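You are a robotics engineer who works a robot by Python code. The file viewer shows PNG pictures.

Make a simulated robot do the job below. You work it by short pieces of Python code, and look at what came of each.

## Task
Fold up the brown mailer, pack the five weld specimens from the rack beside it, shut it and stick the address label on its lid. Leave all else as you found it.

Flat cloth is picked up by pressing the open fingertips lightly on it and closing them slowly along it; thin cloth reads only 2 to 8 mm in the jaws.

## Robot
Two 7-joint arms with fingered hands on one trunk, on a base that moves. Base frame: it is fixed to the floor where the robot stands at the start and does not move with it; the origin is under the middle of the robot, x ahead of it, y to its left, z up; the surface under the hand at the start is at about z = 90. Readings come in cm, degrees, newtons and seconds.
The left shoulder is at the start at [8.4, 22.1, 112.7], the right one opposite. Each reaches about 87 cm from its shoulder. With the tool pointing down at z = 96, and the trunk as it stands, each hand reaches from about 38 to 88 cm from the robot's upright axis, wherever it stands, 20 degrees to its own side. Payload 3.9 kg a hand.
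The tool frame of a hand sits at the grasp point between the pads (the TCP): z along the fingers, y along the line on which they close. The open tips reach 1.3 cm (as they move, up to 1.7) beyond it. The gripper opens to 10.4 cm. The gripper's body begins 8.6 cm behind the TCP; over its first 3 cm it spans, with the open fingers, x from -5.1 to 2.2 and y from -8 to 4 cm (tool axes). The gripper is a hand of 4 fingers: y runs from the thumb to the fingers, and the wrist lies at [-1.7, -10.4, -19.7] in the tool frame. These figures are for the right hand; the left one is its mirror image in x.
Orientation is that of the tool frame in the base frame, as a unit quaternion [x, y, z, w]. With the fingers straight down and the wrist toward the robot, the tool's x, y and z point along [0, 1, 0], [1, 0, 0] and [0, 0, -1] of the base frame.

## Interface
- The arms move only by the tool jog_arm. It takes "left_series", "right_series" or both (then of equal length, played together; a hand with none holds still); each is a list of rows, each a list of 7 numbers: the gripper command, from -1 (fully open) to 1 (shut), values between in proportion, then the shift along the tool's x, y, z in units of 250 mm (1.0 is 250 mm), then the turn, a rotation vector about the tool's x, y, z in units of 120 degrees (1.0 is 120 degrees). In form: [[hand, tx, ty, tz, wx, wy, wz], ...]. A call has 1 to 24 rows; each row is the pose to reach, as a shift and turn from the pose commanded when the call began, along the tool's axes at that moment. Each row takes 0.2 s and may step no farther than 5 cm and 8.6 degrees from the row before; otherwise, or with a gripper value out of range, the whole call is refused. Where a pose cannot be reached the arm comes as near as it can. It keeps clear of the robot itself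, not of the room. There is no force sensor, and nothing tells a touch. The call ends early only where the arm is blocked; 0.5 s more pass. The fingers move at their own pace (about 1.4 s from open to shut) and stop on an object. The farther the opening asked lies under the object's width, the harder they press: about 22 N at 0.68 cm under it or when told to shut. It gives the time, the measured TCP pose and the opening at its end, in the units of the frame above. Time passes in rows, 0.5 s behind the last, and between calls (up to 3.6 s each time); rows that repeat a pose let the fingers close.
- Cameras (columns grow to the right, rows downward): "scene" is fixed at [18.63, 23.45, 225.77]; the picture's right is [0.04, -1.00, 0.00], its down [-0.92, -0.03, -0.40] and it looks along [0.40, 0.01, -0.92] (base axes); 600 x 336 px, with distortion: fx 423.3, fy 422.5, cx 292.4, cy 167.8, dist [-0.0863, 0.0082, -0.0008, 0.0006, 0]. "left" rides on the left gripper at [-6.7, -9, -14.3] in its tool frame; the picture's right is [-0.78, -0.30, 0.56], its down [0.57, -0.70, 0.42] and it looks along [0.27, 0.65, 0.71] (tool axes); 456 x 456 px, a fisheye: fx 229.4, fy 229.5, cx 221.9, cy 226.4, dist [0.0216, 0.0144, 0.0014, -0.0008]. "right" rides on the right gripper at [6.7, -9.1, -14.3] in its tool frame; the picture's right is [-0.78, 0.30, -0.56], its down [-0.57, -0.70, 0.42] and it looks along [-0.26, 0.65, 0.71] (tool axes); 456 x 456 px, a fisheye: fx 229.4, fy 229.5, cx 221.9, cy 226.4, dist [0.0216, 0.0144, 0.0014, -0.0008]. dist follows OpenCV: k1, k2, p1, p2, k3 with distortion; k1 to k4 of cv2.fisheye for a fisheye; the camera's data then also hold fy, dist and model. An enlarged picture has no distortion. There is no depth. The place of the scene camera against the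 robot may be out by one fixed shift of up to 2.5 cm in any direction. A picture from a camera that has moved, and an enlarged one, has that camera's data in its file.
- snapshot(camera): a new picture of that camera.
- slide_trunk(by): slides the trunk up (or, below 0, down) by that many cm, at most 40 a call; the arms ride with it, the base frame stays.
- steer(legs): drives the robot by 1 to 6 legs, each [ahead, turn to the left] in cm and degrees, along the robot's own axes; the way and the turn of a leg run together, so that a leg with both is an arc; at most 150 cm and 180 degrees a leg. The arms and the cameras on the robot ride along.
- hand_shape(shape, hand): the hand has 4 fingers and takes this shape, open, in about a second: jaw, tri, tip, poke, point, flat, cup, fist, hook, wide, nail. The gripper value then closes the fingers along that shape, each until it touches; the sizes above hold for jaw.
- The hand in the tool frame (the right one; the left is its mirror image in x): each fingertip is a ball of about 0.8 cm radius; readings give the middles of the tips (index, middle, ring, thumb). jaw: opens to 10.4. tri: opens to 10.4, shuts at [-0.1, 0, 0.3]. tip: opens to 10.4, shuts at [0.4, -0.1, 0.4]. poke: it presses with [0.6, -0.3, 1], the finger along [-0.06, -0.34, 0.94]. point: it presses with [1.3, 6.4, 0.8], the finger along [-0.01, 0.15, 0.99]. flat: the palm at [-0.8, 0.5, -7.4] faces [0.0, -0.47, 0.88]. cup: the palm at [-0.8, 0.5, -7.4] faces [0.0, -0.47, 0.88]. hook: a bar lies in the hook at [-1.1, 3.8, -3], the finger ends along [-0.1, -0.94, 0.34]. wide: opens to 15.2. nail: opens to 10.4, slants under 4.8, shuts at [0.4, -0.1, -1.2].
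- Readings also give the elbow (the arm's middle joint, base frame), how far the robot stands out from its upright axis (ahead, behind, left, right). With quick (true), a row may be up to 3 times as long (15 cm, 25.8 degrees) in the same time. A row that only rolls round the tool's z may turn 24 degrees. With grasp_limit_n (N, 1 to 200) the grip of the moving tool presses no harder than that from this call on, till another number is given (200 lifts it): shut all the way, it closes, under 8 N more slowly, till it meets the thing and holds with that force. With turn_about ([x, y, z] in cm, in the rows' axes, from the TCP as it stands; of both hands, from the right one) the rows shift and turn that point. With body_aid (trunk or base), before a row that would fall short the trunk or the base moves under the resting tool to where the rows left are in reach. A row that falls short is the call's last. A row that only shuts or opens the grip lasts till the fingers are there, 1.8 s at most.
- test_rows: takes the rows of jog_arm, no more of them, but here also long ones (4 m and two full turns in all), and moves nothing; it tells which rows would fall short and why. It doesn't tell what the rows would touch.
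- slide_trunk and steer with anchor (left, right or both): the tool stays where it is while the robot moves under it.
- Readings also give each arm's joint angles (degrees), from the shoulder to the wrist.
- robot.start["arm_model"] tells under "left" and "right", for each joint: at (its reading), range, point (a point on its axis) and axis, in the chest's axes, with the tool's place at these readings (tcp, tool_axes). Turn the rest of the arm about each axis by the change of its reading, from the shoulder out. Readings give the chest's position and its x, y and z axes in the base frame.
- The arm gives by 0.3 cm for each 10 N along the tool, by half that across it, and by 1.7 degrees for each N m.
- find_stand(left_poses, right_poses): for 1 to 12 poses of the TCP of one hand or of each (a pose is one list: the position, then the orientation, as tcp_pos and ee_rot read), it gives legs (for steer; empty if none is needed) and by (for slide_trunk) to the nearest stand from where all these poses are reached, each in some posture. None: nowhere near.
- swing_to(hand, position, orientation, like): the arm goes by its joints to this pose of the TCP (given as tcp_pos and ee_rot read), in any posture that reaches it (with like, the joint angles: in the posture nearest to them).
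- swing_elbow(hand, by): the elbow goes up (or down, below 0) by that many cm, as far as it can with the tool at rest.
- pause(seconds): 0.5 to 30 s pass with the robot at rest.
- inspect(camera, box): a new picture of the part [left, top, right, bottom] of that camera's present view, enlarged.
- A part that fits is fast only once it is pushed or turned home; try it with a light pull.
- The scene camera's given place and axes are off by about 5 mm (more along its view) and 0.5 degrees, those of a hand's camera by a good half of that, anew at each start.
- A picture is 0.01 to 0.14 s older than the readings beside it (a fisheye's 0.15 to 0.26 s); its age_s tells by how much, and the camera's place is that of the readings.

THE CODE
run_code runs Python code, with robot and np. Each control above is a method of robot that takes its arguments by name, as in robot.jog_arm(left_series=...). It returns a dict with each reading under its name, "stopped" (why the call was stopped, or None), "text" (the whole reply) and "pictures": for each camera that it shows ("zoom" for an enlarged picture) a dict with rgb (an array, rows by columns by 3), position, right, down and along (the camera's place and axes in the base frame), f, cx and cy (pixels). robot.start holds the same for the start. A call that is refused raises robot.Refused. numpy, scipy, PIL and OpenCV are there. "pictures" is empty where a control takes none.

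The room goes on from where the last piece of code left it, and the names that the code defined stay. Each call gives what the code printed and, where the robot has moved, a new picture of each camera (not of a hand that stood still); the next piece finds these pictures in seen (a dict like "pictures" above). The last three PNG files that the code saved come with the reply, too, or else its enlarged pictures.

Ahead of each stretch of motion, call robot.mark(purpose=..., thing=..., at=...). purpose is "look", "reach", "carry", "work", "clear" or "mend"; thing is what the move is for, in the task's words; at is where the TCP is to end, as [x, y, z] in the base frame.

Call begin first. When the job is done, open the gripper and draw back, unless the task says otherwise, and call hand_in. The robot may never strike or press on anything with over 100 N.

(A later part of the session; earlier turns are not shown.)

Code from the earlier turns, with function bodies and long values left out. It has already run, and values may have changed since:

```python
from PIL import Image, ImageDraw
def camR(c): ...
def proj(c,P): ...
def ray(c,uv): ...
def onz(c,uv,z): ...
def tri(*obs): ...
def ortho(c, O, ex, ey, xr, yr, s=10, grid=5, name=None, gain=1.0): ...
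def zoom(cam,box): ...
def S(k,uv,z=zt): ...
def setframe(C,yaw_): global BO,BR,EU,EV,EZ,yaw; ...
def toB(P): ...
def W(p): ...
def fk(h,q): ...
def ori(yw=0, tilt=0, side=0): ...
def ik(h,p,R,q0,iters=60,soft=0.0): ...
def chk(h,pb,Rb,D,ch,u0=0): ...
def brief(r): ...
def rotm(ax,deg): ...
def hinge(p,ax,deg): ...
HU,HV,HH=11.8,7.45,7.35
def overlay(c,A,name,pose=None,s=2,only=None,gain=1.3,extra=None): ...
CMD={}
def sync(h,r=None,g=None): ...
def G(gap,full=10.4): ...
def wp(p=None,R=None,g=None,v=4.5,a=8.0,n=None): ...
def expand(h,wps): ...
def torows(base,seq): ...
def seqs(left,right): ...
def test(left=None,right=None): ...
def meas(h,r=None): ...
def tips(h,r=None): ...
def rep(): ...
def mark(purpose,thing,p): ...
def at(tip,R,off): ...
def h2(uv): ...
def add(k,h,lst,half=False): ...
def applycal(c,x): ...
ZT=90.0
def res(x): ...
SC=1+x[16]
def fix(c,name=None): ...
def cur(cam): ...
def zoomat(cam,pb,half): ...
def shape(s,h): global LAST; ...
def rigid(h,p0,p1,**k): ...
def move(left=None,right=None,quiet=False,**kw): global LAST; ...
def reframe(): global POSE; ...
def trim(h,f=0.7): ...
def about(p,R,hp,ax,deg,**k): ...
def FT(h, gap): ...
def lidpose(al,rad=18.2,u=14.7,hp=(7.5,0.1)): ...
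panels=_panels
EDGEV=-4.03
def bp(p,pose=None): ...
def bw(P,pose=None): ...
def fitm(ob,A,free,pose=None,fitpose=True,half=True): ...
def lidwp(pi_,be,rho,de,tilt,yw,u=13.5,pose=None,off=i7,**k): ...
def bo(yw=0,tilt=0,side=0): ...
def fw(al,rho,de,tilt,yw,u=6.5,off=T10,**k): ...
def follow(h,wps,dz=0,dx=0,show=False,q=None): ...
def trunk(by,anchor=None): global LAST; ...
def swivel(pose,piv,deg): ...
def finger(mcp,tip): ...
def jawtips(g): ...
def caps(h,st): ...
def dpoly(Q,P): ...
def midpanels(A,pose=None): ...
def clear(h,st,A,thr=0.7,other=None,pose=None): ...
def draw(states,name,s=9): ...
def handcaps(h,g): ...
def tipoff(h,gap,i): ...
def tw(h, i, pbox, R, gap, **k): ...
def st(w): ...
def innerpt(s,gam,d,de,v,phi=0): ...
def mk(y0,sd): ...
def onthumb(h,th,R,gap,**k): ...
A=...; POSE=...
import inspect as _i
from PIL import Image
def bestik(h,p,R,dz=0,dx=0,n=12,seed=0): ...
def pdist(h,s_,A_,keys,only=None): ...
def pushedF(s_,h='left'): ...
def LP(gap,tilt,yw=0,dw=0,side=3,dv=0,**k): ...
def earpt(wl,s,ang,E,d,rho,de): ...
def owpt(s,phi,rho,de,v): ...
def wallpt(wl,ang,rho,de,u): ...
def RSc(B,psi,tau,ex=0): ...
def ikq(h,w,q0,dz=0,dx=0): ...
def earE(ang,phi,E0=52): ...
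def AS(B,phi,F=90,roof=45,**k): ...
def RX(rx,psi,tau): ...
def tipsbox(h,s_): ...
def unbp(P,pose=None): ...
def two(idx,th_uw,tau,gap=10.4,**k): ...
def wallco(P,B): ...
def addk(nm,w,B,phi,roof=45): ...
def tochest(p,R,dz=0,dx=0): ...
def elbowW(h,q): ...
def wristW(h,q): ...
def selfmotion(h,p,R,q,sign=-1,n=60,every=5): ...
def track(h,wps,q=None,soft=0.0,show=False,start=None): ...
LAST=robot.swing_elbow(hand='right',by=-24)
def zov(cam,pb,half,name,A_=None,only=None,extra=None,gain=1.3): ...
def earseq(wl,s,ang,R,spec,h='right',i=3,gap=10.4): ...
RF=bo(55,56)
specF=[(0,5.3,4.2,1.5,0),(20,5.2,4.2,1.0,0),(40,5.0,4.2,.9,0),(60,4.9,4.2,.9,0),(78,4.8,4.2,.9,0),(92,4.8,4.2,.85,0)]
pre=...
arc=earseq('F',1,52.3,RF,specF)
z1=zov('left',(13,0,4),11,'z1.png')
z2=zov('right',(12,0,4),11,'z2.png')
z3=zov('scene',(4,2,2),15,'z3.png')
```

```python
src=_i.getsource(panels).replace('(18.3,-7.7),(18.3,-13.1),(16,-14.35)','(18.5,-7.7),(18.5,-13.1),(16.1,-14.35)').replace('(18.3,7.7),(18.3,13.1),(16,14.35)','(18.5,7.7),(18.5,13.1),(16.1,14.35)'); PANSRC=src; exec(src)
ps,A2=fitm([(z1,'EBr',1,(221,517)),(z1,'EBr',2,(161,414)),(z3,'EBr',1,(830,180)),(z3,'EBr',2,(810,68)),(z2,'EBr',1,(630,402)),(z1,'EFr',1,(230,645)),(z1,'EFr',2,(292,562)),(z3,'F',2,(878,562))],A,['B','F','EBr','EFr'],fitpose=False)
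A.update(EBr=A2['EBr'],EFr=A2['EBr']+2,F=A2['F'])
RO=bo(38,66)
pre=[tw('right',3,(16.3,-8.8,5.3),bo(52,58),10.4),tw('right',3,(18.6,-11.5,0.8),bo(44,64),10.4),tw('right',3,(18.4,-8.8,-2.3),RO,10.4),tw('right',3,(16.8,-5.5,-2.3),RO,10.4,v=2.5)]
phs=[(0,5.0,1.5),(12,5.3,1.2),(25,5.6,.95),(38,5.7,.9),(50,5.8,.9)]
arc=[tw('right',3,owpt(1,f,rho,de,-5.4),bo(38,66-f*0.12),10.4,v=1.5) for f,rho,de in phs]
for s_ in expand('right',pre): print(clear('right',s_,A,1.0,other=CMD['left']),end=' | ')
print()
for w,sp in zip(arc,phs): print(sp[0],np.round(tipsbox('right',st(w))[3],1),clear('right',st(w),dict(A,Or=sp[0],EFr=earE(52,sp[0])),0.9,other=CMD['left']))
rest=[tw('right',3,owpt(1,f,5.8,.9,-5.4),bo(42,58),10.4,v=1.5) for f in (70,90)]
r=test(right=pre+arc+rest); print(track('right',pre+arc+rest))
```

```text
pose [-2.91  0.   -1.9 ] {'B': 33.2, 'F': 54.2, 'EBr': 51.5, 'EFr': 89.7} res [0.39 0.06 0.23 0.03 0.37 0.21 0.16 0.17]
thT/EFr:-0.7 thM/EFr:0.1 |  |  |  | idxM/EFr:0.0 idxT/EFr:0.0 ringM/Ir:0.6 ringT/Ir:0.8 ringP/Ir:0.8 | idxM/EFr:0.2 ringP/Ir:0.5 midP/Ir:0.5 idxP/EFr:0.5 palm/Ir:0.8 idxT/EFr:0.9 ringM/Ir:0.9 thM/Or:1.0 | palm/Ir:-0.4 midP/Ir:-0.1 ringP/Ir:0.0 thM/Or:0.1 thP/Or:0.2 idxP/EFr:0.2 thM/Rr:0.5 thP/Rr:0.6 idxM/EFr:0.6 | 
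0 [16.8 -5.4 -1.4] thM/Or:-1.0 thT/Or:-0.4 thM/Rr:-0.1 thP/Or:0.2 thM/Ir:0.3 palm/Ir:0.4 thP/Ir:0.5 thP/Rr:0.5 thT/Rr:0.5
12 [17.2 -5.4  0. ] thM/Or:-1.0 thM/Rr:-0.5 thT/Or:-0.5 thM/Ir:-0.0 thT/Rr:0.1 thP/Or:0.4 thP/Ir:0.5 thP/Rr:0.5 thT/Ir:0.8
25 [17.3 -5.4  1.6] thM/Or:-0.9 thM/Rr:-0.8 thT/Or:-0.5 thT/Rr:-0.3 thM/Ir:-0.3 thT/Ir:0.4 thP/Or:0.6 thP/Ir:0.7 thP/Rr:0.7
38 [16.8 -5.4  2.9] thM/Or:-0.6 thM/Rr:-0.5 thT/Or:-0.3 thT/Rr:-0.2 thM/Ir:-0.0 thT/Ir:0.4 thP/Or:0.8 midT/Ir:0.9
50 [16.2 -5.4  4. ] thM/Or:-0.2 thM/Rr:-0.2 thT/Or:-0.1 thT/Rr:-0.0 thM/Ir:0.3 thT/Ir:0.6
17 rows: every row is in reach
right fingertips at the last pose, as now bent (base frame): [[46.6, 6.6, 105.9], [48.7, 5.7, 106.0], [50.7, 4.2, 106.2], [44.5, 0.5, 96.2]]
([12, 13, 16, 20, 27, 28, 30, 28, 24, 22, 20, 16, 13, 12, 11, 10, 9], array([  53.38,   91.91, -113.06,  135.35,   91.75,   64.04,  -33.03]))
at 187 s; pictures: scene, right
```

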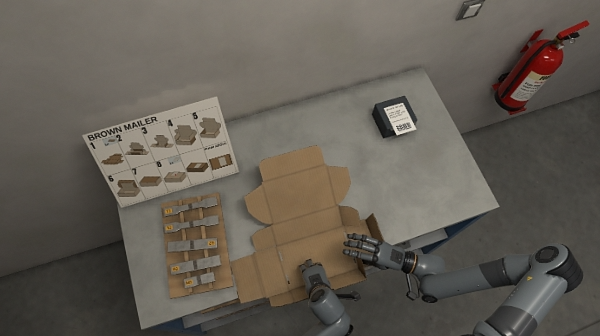

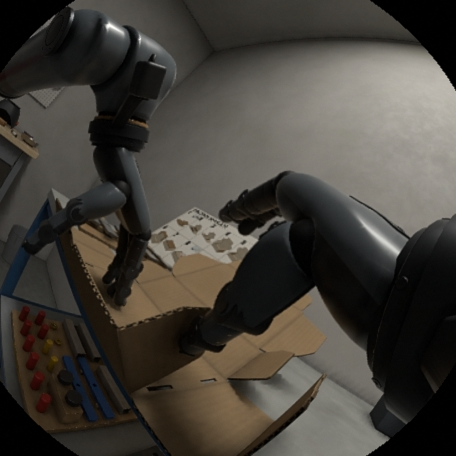

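```python
def mind(h,s_,A_,skip=()):
    MP=midpanels(A_); best=(9,None)
    for n,a,b,r in caps(h,s_):
        Q=np.linspace(a,b,9)
        for k,P in MP.items():
            if (n,k) in skip or np.linalg.norm(P.mean(0)-Q[4])>20: continue
            d=dpoly(Q,P).min()-r-0.1
            if d<best[0]: best=(round(float(d),2),n+'/'+k)
        dt=np.hypot(np.maximum(Q[:,2],0),np.maximum(EDGEV-Q[:,1],0)).min()-r
        if dt<best[0]: best=(round(float(dt),2),n+'/table')
    return best
sk=[(a,b) for a in ('thT','thM','thP') for b in ('Or','Rr')]
for yw in (20,30,40):
  for tl in (72,78,84):
    wz=-1.15-2.0/np.cos(np.radians(yw))*np.tan(np.radians(90-tl))-0.15
    w=tw('right',3,(16.8,-5.5,wz),bo(yw,tl),10.4)
    print(yw,tl,round(wz,1),mind('right',st(w),A,sk),round(pdist('right',st(w),A,['Or']),2),track('right',[pre[0],w])[0][-1])
```

```text
20 72 -2.0 (0.36, 'ringP/Ir') 0.3 16
20 78 -1.8 (0.81, 'ringP/Ir') 0.34 11
20 84 -1.5 (1.19, 'thT/table') 0.38 6
30 72 -2.1 (0.42, 'ringP/Ir') 0.3 21
30 78 -1.8 (0.77, 'midP/Ir') 0.36 15
30 84 -1.5 (1.17, 'midP/Ir') 0.39 9
40 72 -2.1 (-0.08, 'palm/Ir') 0.3 24
40 78 -1.9 (0.32, 'midP/Ir') 0.36 17
40 84 -1.6 (0.76, 'midP/Ir') 0.4 11
at 187 s; pictures: none, as the robot has not moved
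```

```python
RO=bo(28,80)
pre=[tw('right',3,(16.6,-9.3,5.0),bo(50,60),10.4),tw('right',3,(18.2,-11.8,1.5),bo(38,72),10.4),tw('right',3,(18.0,-9.3,-1.8),RO,10.4),tw('right',3,(16.8,-5.5,-1.8),RO,10.4,v=2.5)]
phs=[(0,5.0,1.25),(12,5.2,1.1),(25,5.4,.95),(38,5.5,.9),(50,5.6,.9)]
arc=[tw('right',3,owpt(1,f,rho,de,-5.4),bo(28+f*0.1,80-f*0.25),10.4,v=1.5) for f,rho,de in phs]
for s_ in expand('right',pre): print(clear('right',s_,A,1.0,other=CMD['left']),end=' | ')
print()
for w,sp in zip(arc,phs): print(sp[0],np.round(tipsbox('right',st(w))[3],1),clear('right',st(w),dict(A,Or=sp[0],EFr=earE(52,sp[0])),0.9,other=CMD['left']))
rest=[tw('right',3,owpt(1,f,5.8,.9,-5.4),bo(38,60),10.4,v=1.5) for f in (70,90)]
for w,f in zip(rest,(70,90)): print(f,clear('right',st(w),AS(33,f),0.9,other=CMD['left']))
r=test(right=pre+arc+rest); print(track('right',pre+arc+rest))
```

```text
thT/EFr:-0.4 thM/EFr:0.5 |  |  |  |  |  | ringT/Ir:0.9 |  | thM/Or:0.5 thT/Or:0.8 ringP/Ir:0.9 idxM/EFr:0.9 midP/Ir:0.9 | 
0 [16.8 -5.4 -1.2] thM/Or:-0.5 thT/Or:-0.2 thM/Rr:0.4 thT/Rr:0.8 thP/Or:0.8
12 [17.1 -5.4  0.1] thM/Or:-0.5 thT/Or:-0.2 thM/Rr:0.1 thT/Rr:0.5 thP/Or:0.7 thM/Ir:0.7
25 [17.1 -5.4  1.5] thM/Or:-0.5 thT/Or:-0.3 thM/Rr:-0.1 thT/Rr:0.2 thM/Ir:0.5 thP/Or:0.7
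38 [16.7 -5.4  2.8] thM/Or:-0.3 thM/Rr:-0.2 thT/Or:-0.1 thT/Rr:0.1 thM/Ir:0.5 thP/Or:0.8 thT/Ir:0.9
50 [16.1 -5.4  3.8] thM/Or:-0.1 thT/Or:-0.1 thM/Rr:-0.0 thT/Rr:0.2 thM/Ir:0.6 thT/Ir:0.9
70 thT/Or:-0.1 thM/Or:0.3 thM/Rr:0.3 thT/Rr:0.5
90 thT/Or:-0.1 thT/EFr:0.2 thM/Or:0.7 thM/Rr:0.8 thT/Rr:0.8
18 rows: every row is in reach
right fingertips at the last pose, as now bent (base frame): [[46.9, 6.1, 106.1], [48.9, 5.1, 106.2], [50.7, 3.5, 106.4], [44.6, 0.7, 96.4]]
([12, 13, 15, 18, 21, 14, 9, 10, 12, 12, 16, 21, 20, 16, 13, 10, 9, 8], array([  51.7 ,   90.3 , -112.36,  135.91,   94.49,   68.85,  -36.75]))
at 189 s; pictures: scene
```

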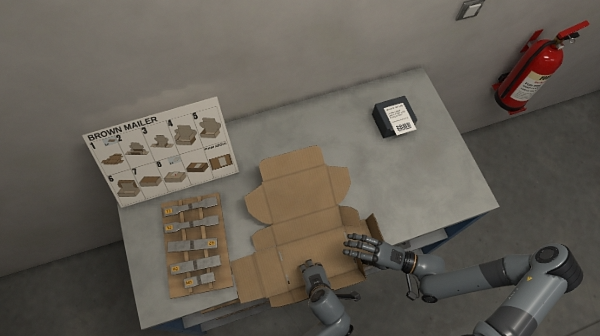

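```python
mark('reach','brown mailer (right outer wall)',pre[-1]['p'])
move(right=pre,quiet=True)
mark('work','brown mailer (raise right outer wall)',arc[-1]['p'])
move(right=arc)
A.update(Or=50,EFr=earE(54,50),EBr=earE(33,50))
z1=zov('left',(13,0,5),11,'z1.png'); z2=zov('right',(12,0,5),11,'z2.png'); z3=zov('scene',(4,2,2),15,'z3.png')
```

```text
t 192.9
 left p[-5.25 -7.97  2.47] err[0.37 0.15 0.61] rot[ 1.33  0.09 -0.18] gap 9.57 q[30, 22, -68, 114, 9, -87, 70]
    tool tips [[-1.17, 5.91, 0.24], [1.06, 6.2, 0.31], [3.51, 6.06, -0.04], [0.01, -6.01, 0.11]]
    box tips [[-3.9, -2.16, 1.6], [-6.11, -1.83, 1.39], [-8.58, -1.87, 1.63], [-5.43, -13.95, 3.06]]
 right p[12.14 -3.99  9.32] err[ 0.15  0.1  -0.1 ] rot[-0.21  0.4   0.25] gap 9.45 q[35, 87, -102, 128, 86, 79, -34]
    tool tips [[1.32, 5.71, 0.27], [-1.07, 5.9, 0.43], [-3.55, 5.91, -0.04], [-0.05, -5.91, 0.14]]
    box tips [[9.78, -2.58, 14.5], [11.71, -1.15, 14.6], [14.05, -0.22, 14.77], [13.25, -5.8, 3.81]]
at 195 s; pictures: scene, right, z1.png, z2.png, z3.png
```

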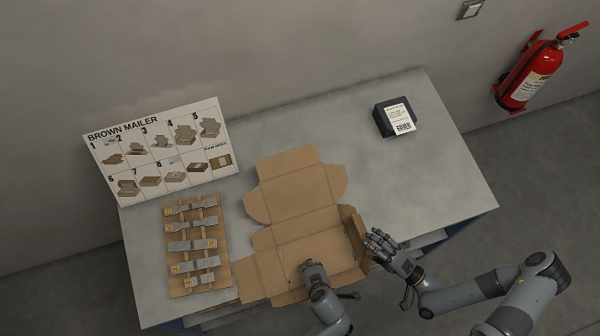

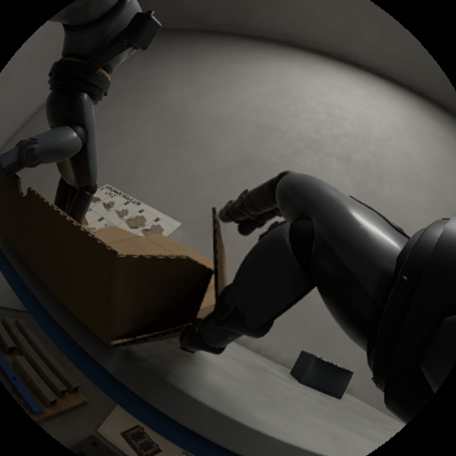

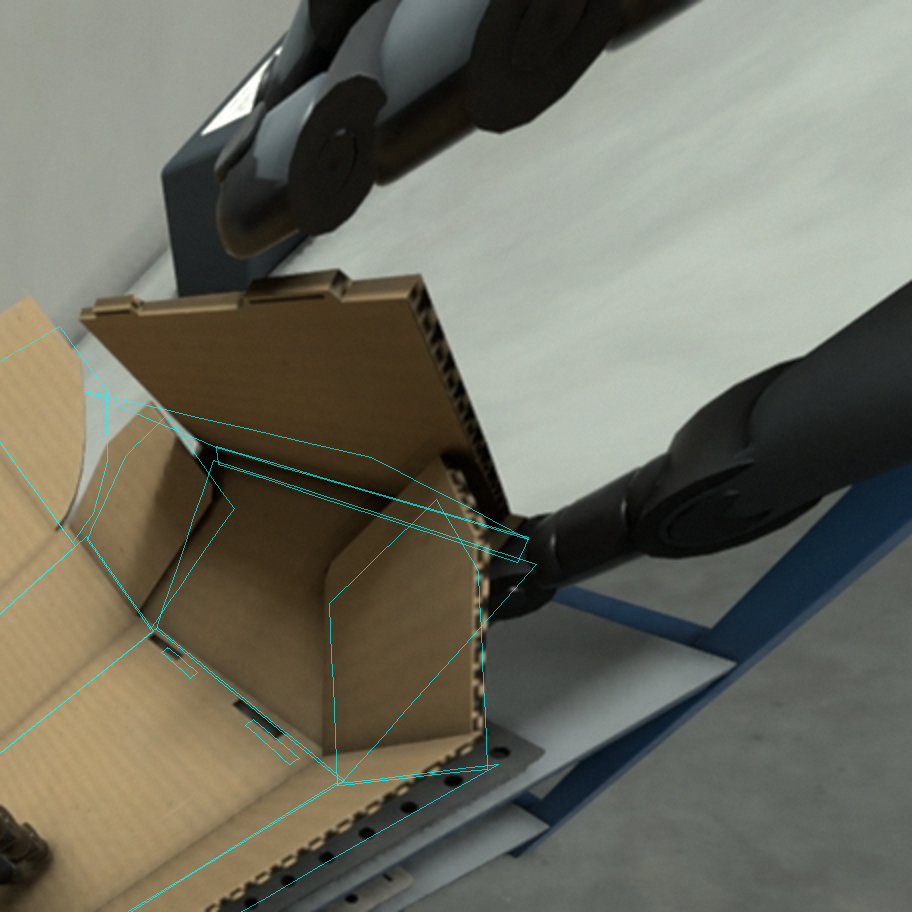

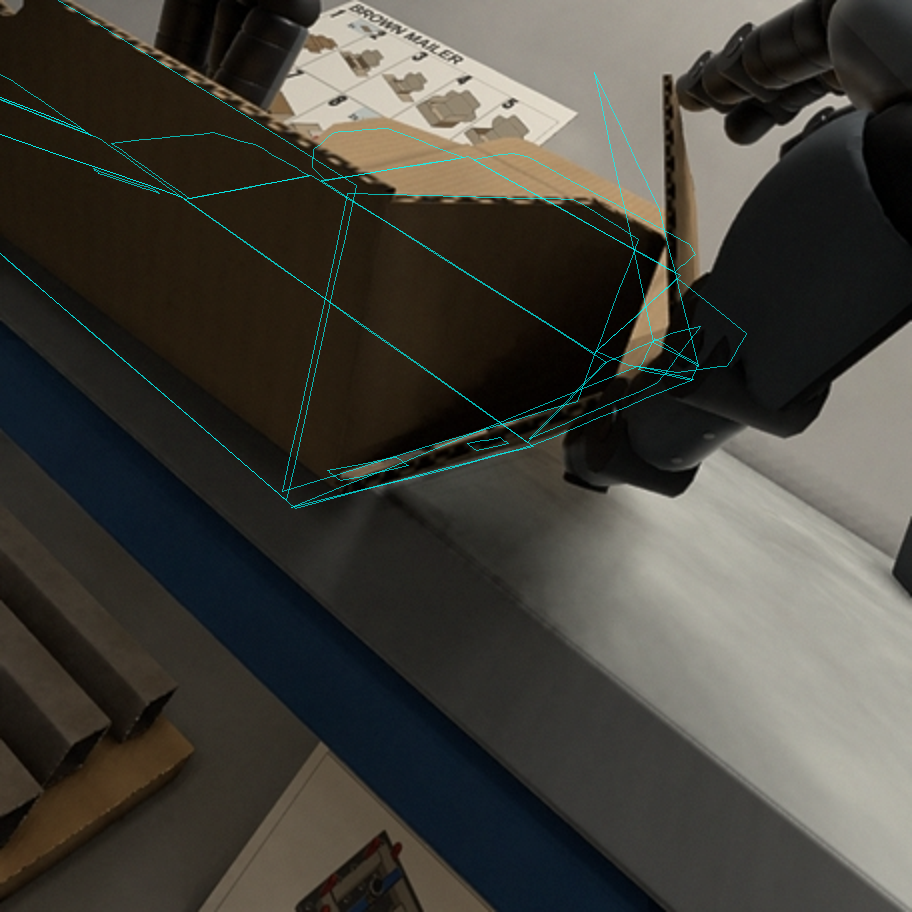

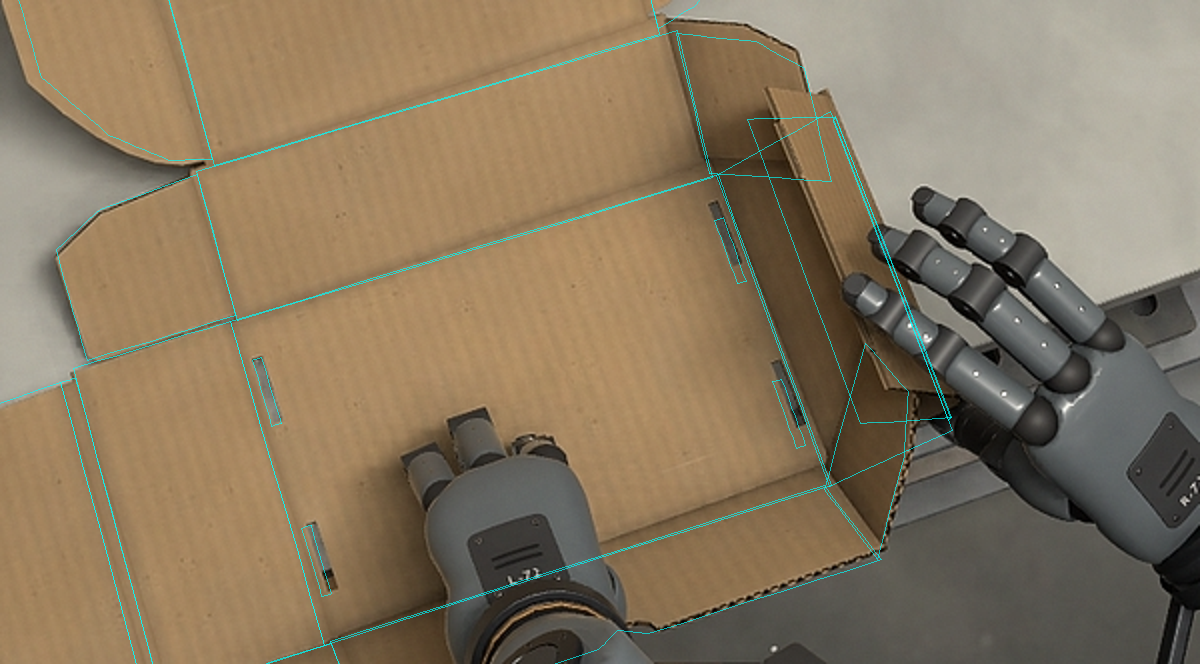

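```python
def bp(p,pose=None):
    pose=POSE if pose is None else pose
    q=np.array(p,float)*SC
    if len(pose)>4:
        T=hinge([-HU*SC if pose[4]>0 else HU*SC,0,0],[0,-1,0],pose[4]); q=q@T[:3,:3].T+T[:3,3]
    q=q@rotm([0,0,1],pose[2]).T+[pose[0],pose[1],0]
    if len(pose)>3:
        T=hinge([0,EDGEV,0],[1,0,0],pose[3]); q=q@T[:3,:3].T+T[:3,3]
    return q
ob=[(z3,'slotr1',None,(725,233)),(z3,'slotr-1',None,(791,393)),(z3,'slotl1',None,(266,390)),(z3,'slotl-1',None,(320,557)),
    (z1,'slotr-1',None,(258,718)),(z1,'slotr1',None,(166,646)),(z1,'EFr',0,(324,755)),(z2,'EFr',0,(340,482)),(z2,'F',2,(393,190)),(z3,'F',2,(882,548)),(z1,'EFr',4,(474,735)),
    (z1,'Ir',1,(412,296)),(z1,'Ir',2,(80,319)),(z2,'Ir',1,(665,75)),(z3,'Ir',2,(766,89)),(z3,'Ir',1,(886,389)),(z3,'Ir',3,(829,92)),
    (z1,'EFr',2,(443,458)),(z1,'EFr',1,(325,575)),(z2,'EFr',2,(664,238)),(z3,'EBr',2,(797,52)),(z3,'EBr',4,(668,18)),(z1,'EBr',2,(150,402)),(z3,'EBl',2,(56,254))]
ps,A2=fitm(ob,A,['B','F','EBr','EFr','Or','Rr','Ir'],pose=list(POSE)+[0,1.])
overlay(z1,A2,'z1.png',pose=ps); overlay(z2,A2,'z2.png',pose=ps,gain=2.2); overlay(z3,A2,'z3.png',pose=ps)
```

```text
pose [-2.77  0.56 -0.13  0.35  1.19] {'B': 35.5, 'F': 51.7, 'EBr': 53.3, 'EFr': 59.8, 'Or': 49.4, 'Rr': 29.3, 'Ir': 44.6} res [0.15 0.16 0.15 0.12 0.21 0.17 0.34 0.2  0.13 0.28 0.19 0.17 0.03 0.16 0.17 0.09 0.01 0.03 0.09 0.12 0.05 0.15 0.09 0.28]
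at 195 s; pictures: z1.png, z2.png, z3.png
```

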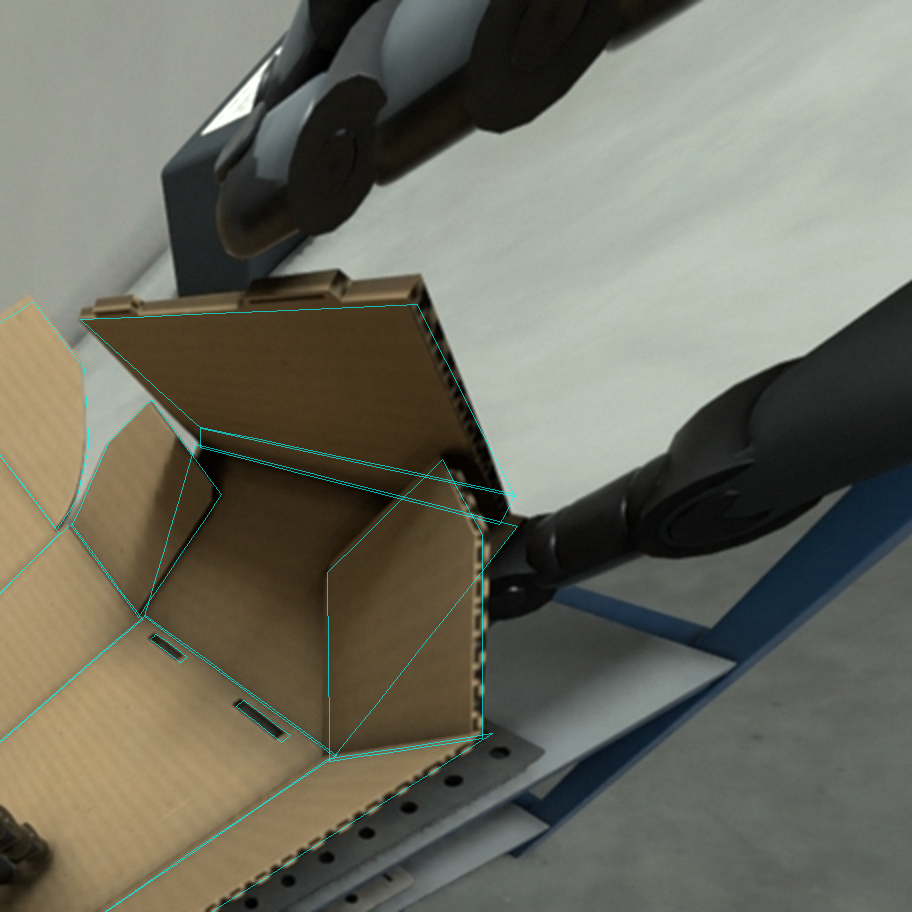

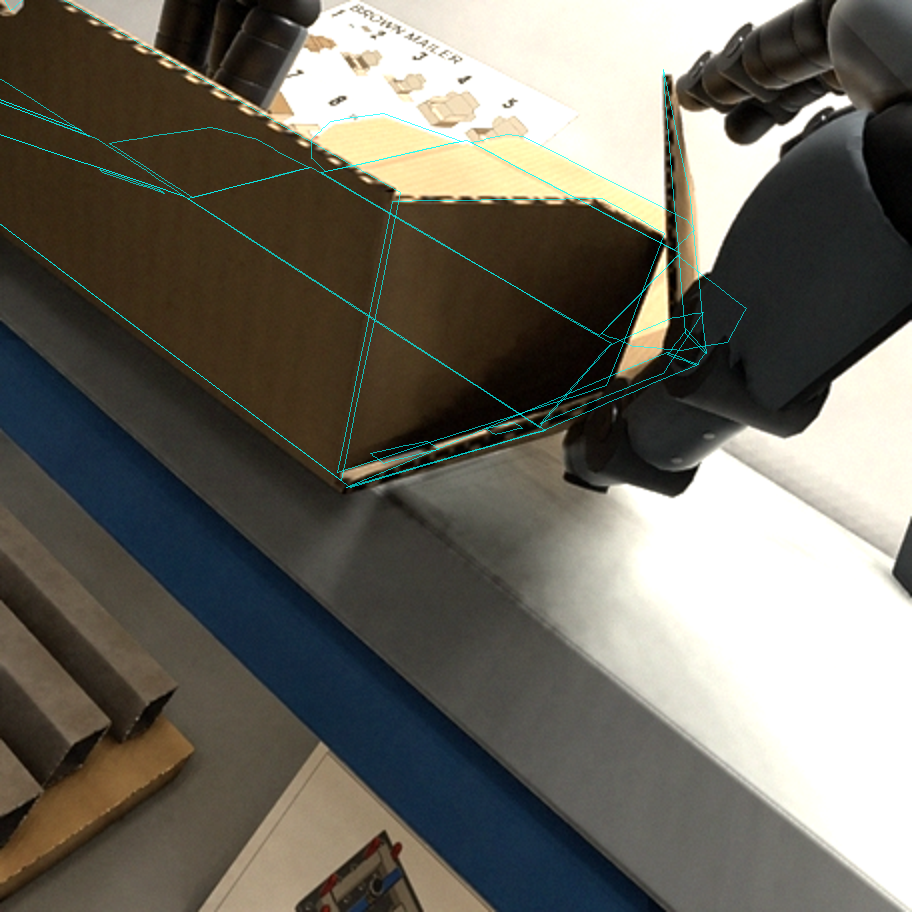

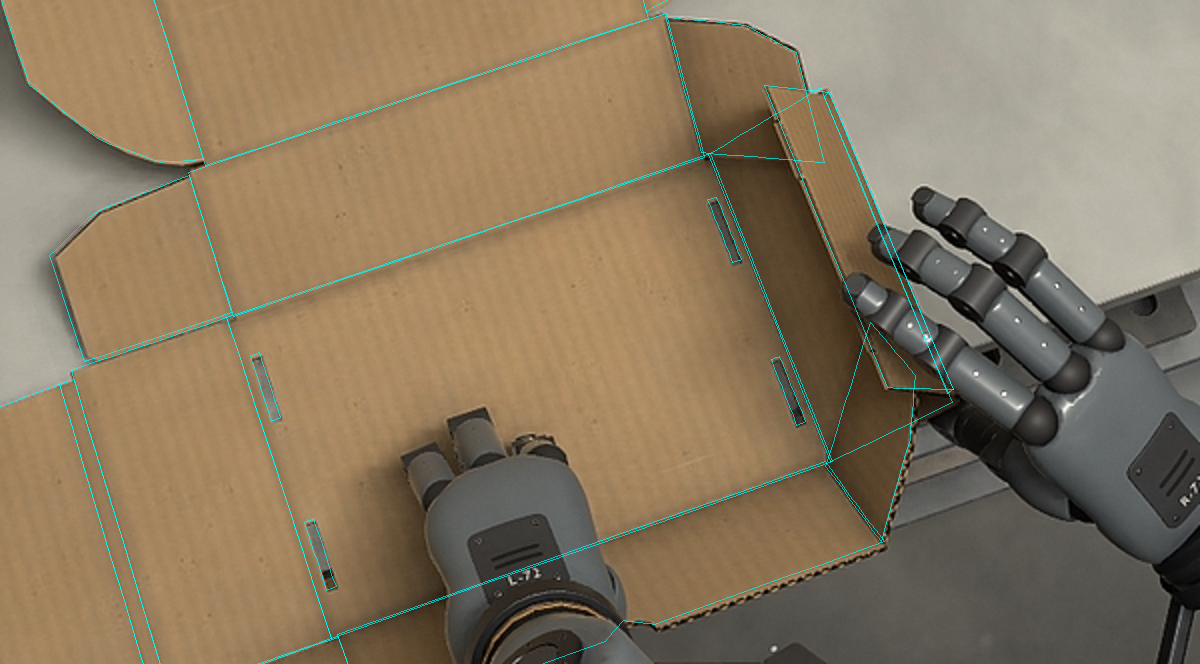

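```python
ps3,A3=fitm(ob,A,['B','F','EBr','EFr','Or','Rr','Ir'],pose=list(POSE))
z4=zov('right',(12,-5,1),4,'z4.png',A_=A2,only=['none'],gain=3.0)
z5=zov('left',(-2,-2,1),5,'z5.png',A_=A2,only=['none'],gain=2.0)
r=robot.snapshot(camera='left'); print(r['text'][:400])
```

```text
pose [-2.68  0.63 -0.07] {'B': 34.7, 'F': 51.1, 'EBr': 55.6, 'EFr': 61.8, 'Or': 55.5, 'Rr': 0.1, 'Ir': 66.9} res [0.13 0.17 0.22 0.22 0.41 0.51 0.48 0.3  0.59 0.39 0.28 0.14 0.13 0.01 0.29 0.22 0.23 0.36 0.25 0.37 0.14 0.11 0.41 0.19]
taken
at 198 s; pictures: z4.png, z5.png
```

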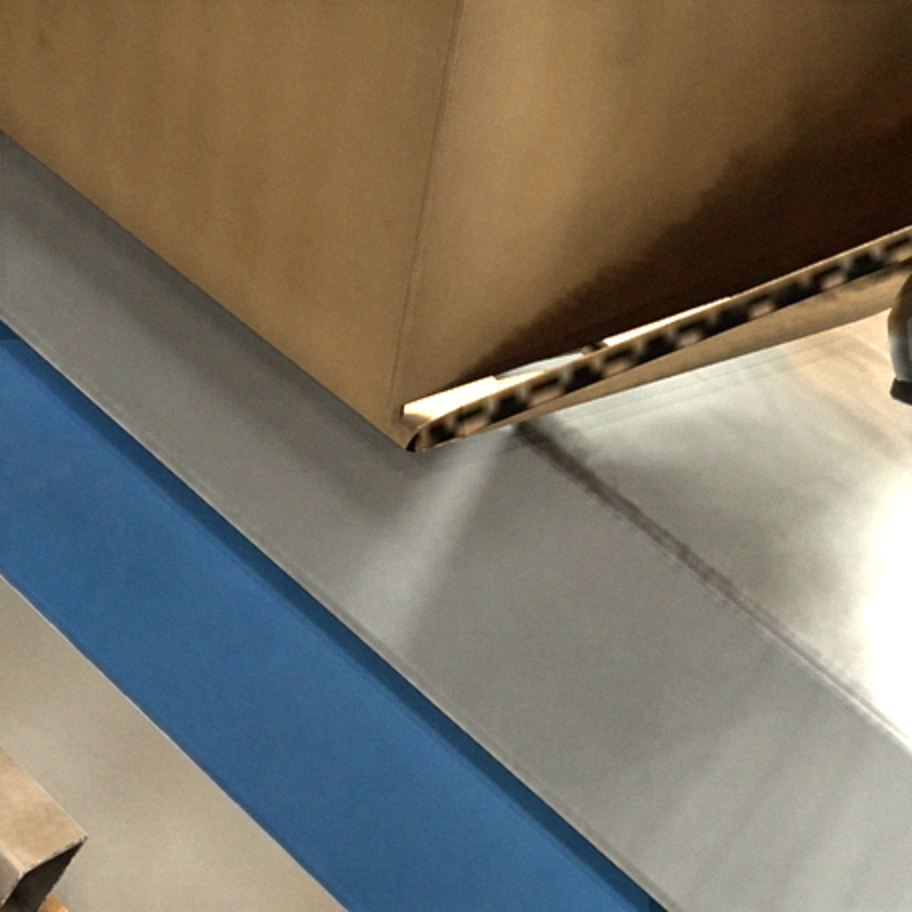

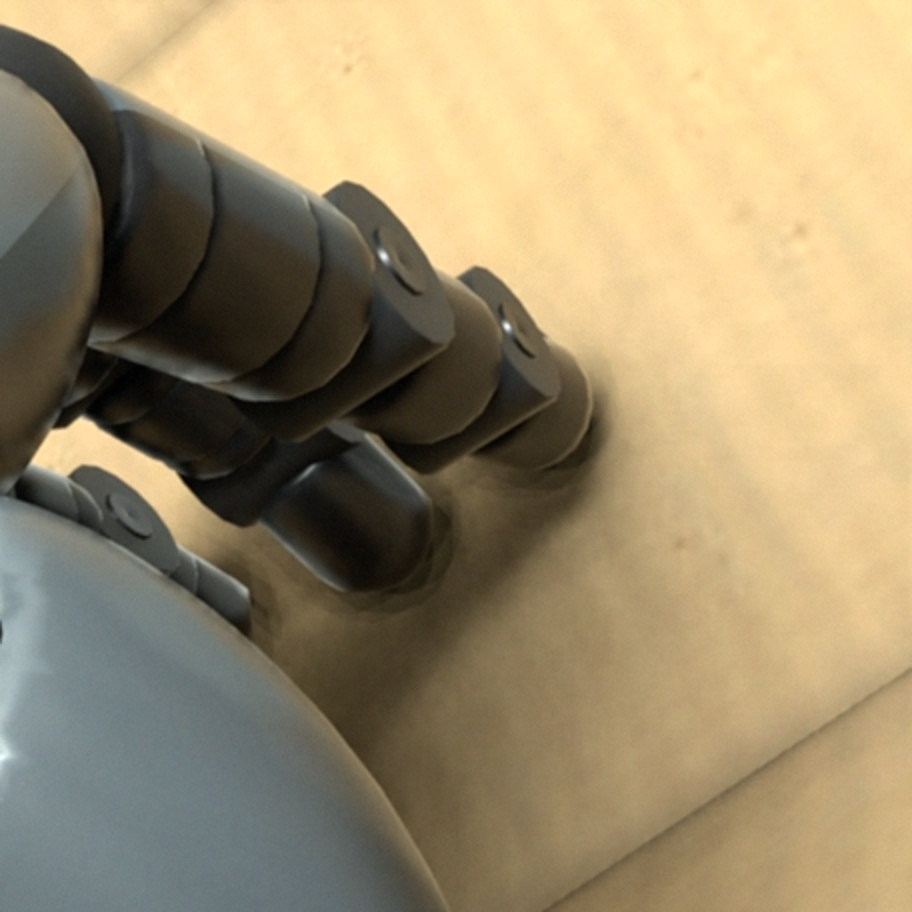

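```python
POSE[:]=[-2.74,0.57,-0.1]; A.update(A2)
PIN=unbp(CMD['left'][0]+CMD['left'][1]@tipoff('left',10.4,1)); print(PIN)
YW0=-1.1188+0.1
def LP(gap,tilt,yw=YW0,dw=0,side=-3,dv=0,**k): return tw('left',1,PIN+[0,dv,dw],bo(yw,tilt,side),gap,**k)
print(LP(10.4,-8)['p']-CMD['left'][0])
for gap,tilt in [(10.4,-8),(9.5,-11),(8.5,-14),(7.5,-17),(6.5,-20),(6,-21),(5.5,-22),(5,-23)]:
    s_=st(LP(gap,tilt+1.2,dw=0.62)); F=pushedF(s_)
    print(gap,tilt,F,np.round(tipsbox('left',s_),1).tolist(),clear('left',s_,dict(A,F=F or 51),0.5))
```

```text
[-3.76 -2.78  0.55]
[0. 0. 0.]
10.4 -8 None [[-1.5, -2.8, 1.3], [-3.8, -2.8, 1.2], [-6.2, -2.7, 1.5], [-3.0, -14.6, 2.9]] midT/base:0.2 idxT/base:0.3 midT/table:0.4 ringT/base:0.4 idxT/table:0.5
9.5 -11 51.5 [[-1.5, -2.8, 1.3], [-3.8, -2.8, 1.2], [-6.1, -2.7, 1.5], [-3.0, -13.6, 3.4]] thM/F:0.0 midT/base:0.2 idxT/base:0.3 midT/table:0.4 thT/F:0.4 ringT/base:0.4 idxT/table:0.5
8.5 -14 61.0 [[-1.6, -2.8, 1.3], [-3.8, -2.8, 1.2], [-6.1, -2.6, 1.5], [-3.0, -12.5, 3.7]] thM/F:0.0 midT/base:0.2 idxT/base:0.3 midT/table:0.4 ringT/base:0.4 idxT/table:0.5
7.5 -17 69.5 [[-1.6, -2.8, 1.3], [-3.8, -2.8, 1.2], [-6.0, -2.6, 1.5], [-3.0, -11.4, 3.9]] thM/F:0.0 midT/base:0.2 idxT/base:0.3 midT/table:0.4 ringT/base:0.4 idxT/table:0.5
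6.5 -20 78.5 [[-1.7, -2.8, 1.3], [-3.8, -2.8, 1.2], [-6.0, -2.6, 1.4], [-2.9, -10.3, 4.0]] thM/F:0.0 midT/base:0.2 idxT/base:0.3 midT/table:0.4 ringT/base:0.4 idxT/table:0.5
6 -21 82.5 [[-1.7, -2.8, 1.3], [-3.8, -2.8, 1.2], [-5.9, -2.6, 1.4], [-2.9, -9.8, 4.0]] thM/F:0.0 midT/base:0.2 idxT/base:0.3 midT/table:0.4 ringT/base:0.4 idxT/table:0.5 thT/F:0.5
5.5 -22 86.5 [[-1.7, -2.8, 1.3], [-3.8, -2.8, 1.2], [-5.9, -2.6, 1.4], [-2.9, -9.3, 3.9]] thM/F:0.0 midT/base:0.2 idxT/base:0.3 midT/table:0.4 thT/F:0.4 ringT/base:0.4 thP/F:0.5 idxT/table:0.5
5 -23 90.0 [[-1.7, -2.8, 1.3], [-3.8, -2.8, 1.2], [-5.9, -2.6, 1.4], [-2.9, -8.8, 3.8]] thM/F:0.0 midT/base:0.2 idxT/base:0.3 thT/F:0.3 midT/table:0.4 thP/F:0.4 ringT/base:0.4 idxT/table:0.5
at 198 s; pictures: none, as the robot has not moved
```

```python
Lw=[LP(10.4,-8,dw=-0.2,n=1)]+[LP(g,t,dw=-0.2,n=1) for g,t in [(9.7,-10.3),(9.0,-12.5),(8.3,-14.6),(7.6,-16.7),(7.0,-18.5),(6.5,-20),(6.0,-21),(5.6,-22)]]
Rw=[tw('right',3,owpt(1,f,5.6,.9,vv),bo(33+(f-50)*0.15,67.5-(f-50)*0.2),10.4,n=1) for f,vv in [(51,-6.1),(52,-6.0),(54,-5.9),(56,-5.8),(59,-5.7),(62,-5.6),(65,-5.6),(68,-5.6),(71,-5.6)]]
print(Rw[0]['p']-CMD['right'][0])
print(clear('right',st(Rw[-1]),AS(35,71,F=86),1.0,other=st(Lw[-1])))
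r=test(left=Lw,right=Rw)
assert 'every row' in r['text']
mark('work','brown mailer (raise front wall and right outer wall)',Lw[-1]['p'])
move(left=Lw,right=Rw)
A.update(F=86,Or=71,EFr=86,EBr=earE(35,71),Rr=42,Ir=42)
z1=zov('left',(11,0,5),11,'z1.png'); z2=zov('right',(10,-3,5),11,'z2.png',gain=2); z3=zov('scene',(4,2,2),15,'z3.png')
```

```text
[0.21 0.34 0.07]
thT/Or:-0.1 thM/Or:0.3 thM/Rr:0.4 thT/Rr:0.6
9 rows: every row is in reach
left fingertips at the last pose, as now bent (base frame): [[44.8, 15.4, 89.8], [44.0, 17.5, 89.6], [43.4, 19.9, 89.8], [34.0, 12.9, 94.4]]
right fingertips at the last pose, as now bent (base frame): [[48.0, 4.0, 105.6], [50.1, 2.9, 105.7], [51.9, 1.3, 105.9], [46.1, -1.2, 95.5]]
t 202.5
 left p[-5.52 -5.49  2.75] err[ 0.07 -0.07  0.6 ] rot[0.77 0.34 0.17] gap 6.88 q[37, 16, -59, 103, 28, -93, 62]
    tool tips [[-0.99, 3.1, 0.42], [1.1, 3.63, 0.29], [3.25, 3.35, -0.08], [-0.04, -4.65, 0.41]]
    box tips [[-4.41, -2.77, 1.28], [-6.49, -2.2, 1.12], [-8.66, -2.29, 1.46], [-5.61, -9.97, 4.05]]
 right p[10.34 -2.96 10.54] err[ 0.03  0.03 -0.01] rot[-0.17  0.18  0.2 ] gap 9.22 q[38, 91, -101, 131, 87, 70, -31]
    tool tips [[1.32, 5.71, 0.27], [-1.07, 5.9, 0.43], [-3.55, 5.91, -0.04], [0.03, -5.74, 0.1]]
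    box tips [[7.63, -1.47, 15.52], [9.42, 0.13, 15.61], [11.67, 1.26, 15.82], [11.77, -5.01, 5.37]]
at 204 s; pictures: scene, right, left, z1.png, z2.png, z3.png
```

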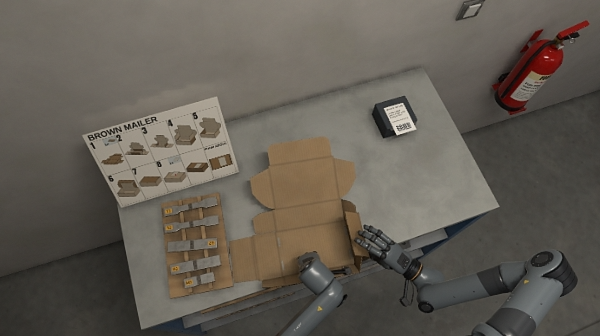

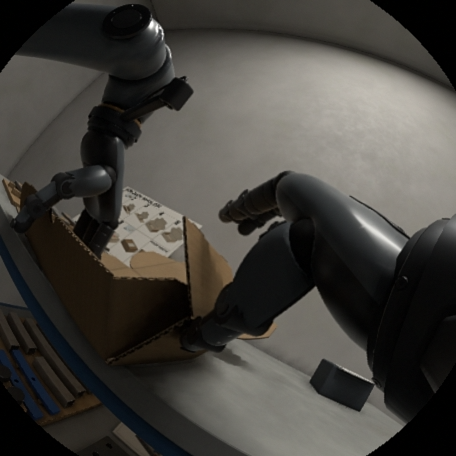

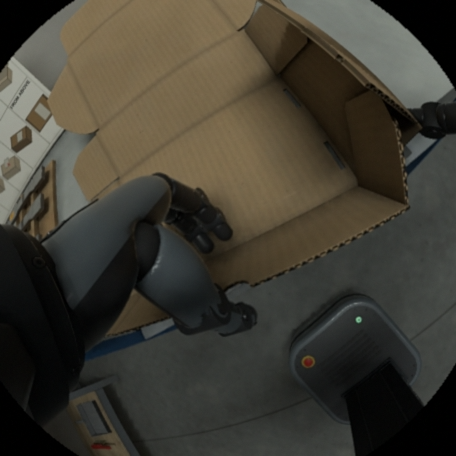

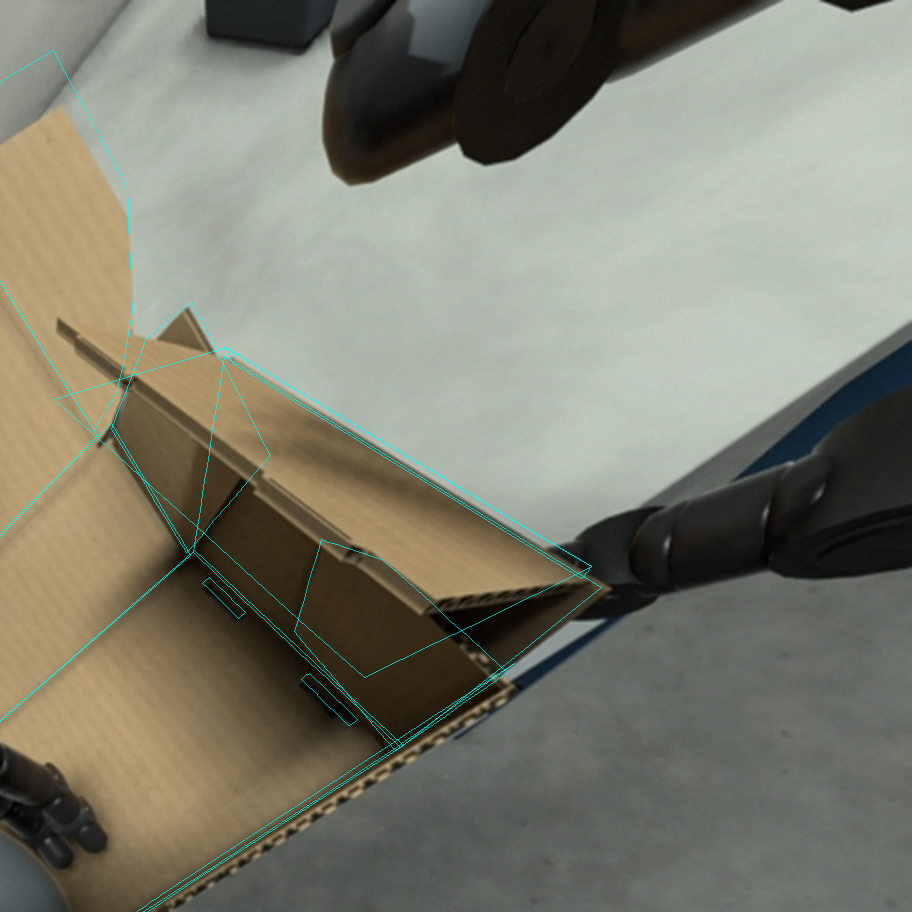

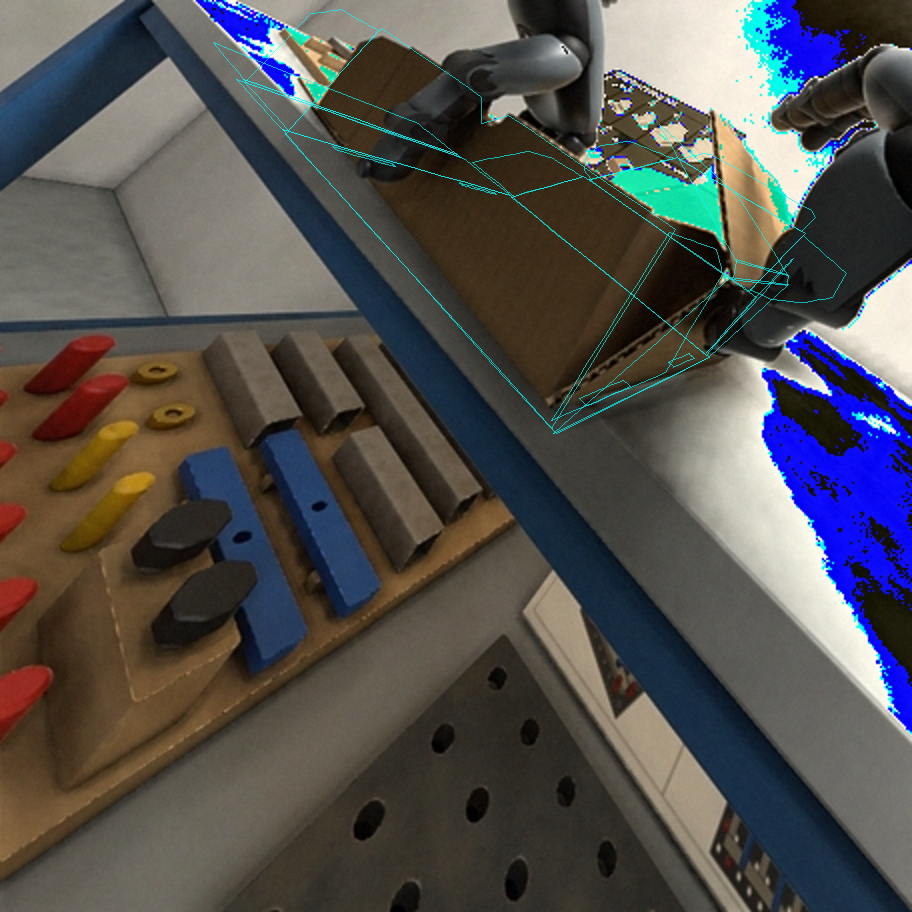

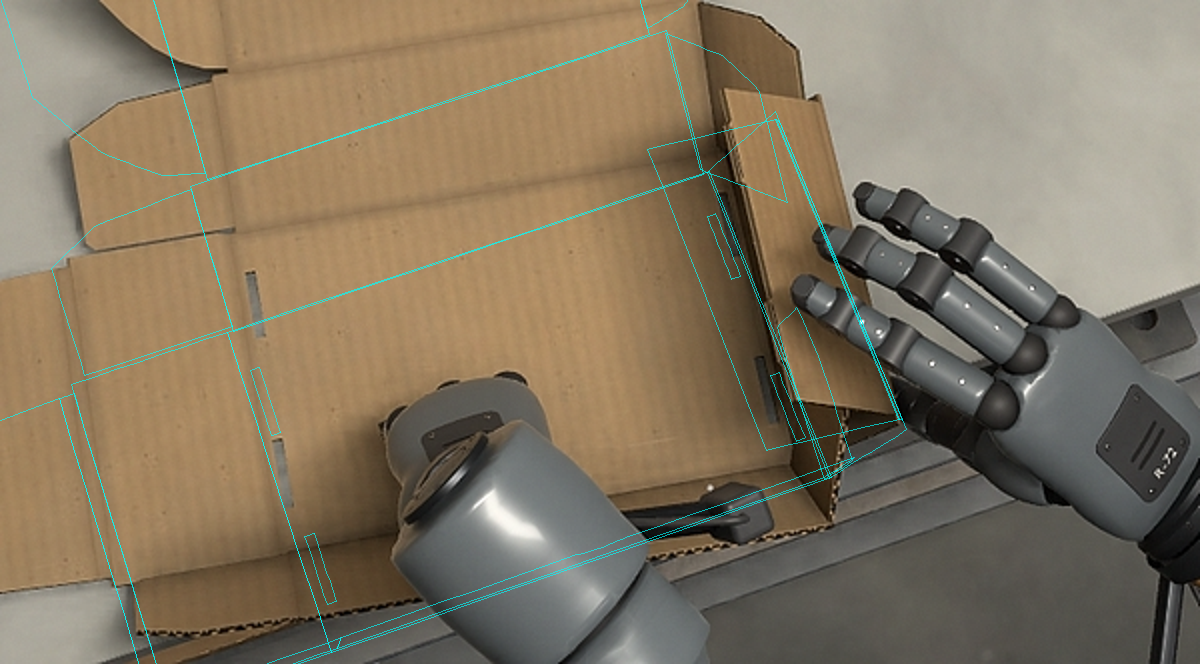

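```python
def overlay(c,A,name,pose=None,s=2,only=None,gain=1.3,extra=None):
    c=fix(c); im=np.clip(c['rgb'].astype(float)*gain,0,255).astype(np.uint8); I=Image.fromarray(im).resize((im.shape[1]*s,im.shape[0]*s),Image.BICUBIC); d=ImageDraw.Draw(I,'RGBA')
    if A is not None:
      for n,P in panels(A).items():
        if only and n not in only: continue
        Q=np.vstack([np.linspace(P[i],P[(i+1)%len(P)],8) for i in range(len(P))])
        uv=(proj(c,bw(Q,pose))+0.5)*s-0.5; d.line([tuple(x) for x in uv],fill=(0,255,255,170),width=1)
    if extra is not None:
        for x in (proj(c,np.array(extra))+0.5)*s-0.5: d.ellipse([x[0]-3,x[1]-3,x[0]+3,x[1]+3],outline=(255,0,0,255))
    I.save(name)
NO=['none']
z4=zov('scene',(-30,14,1),19,'z4.png',only=NO); z5=zov('right',(13,-6,5),6,'z5.png',only=NO,gain=2.6); z6=zov('left',(13,-4,6),6,'z6.png',only=NO,gain=2.0)
```

```text
at 208 s; pictures: z4.png, z5.png, z6.png
```

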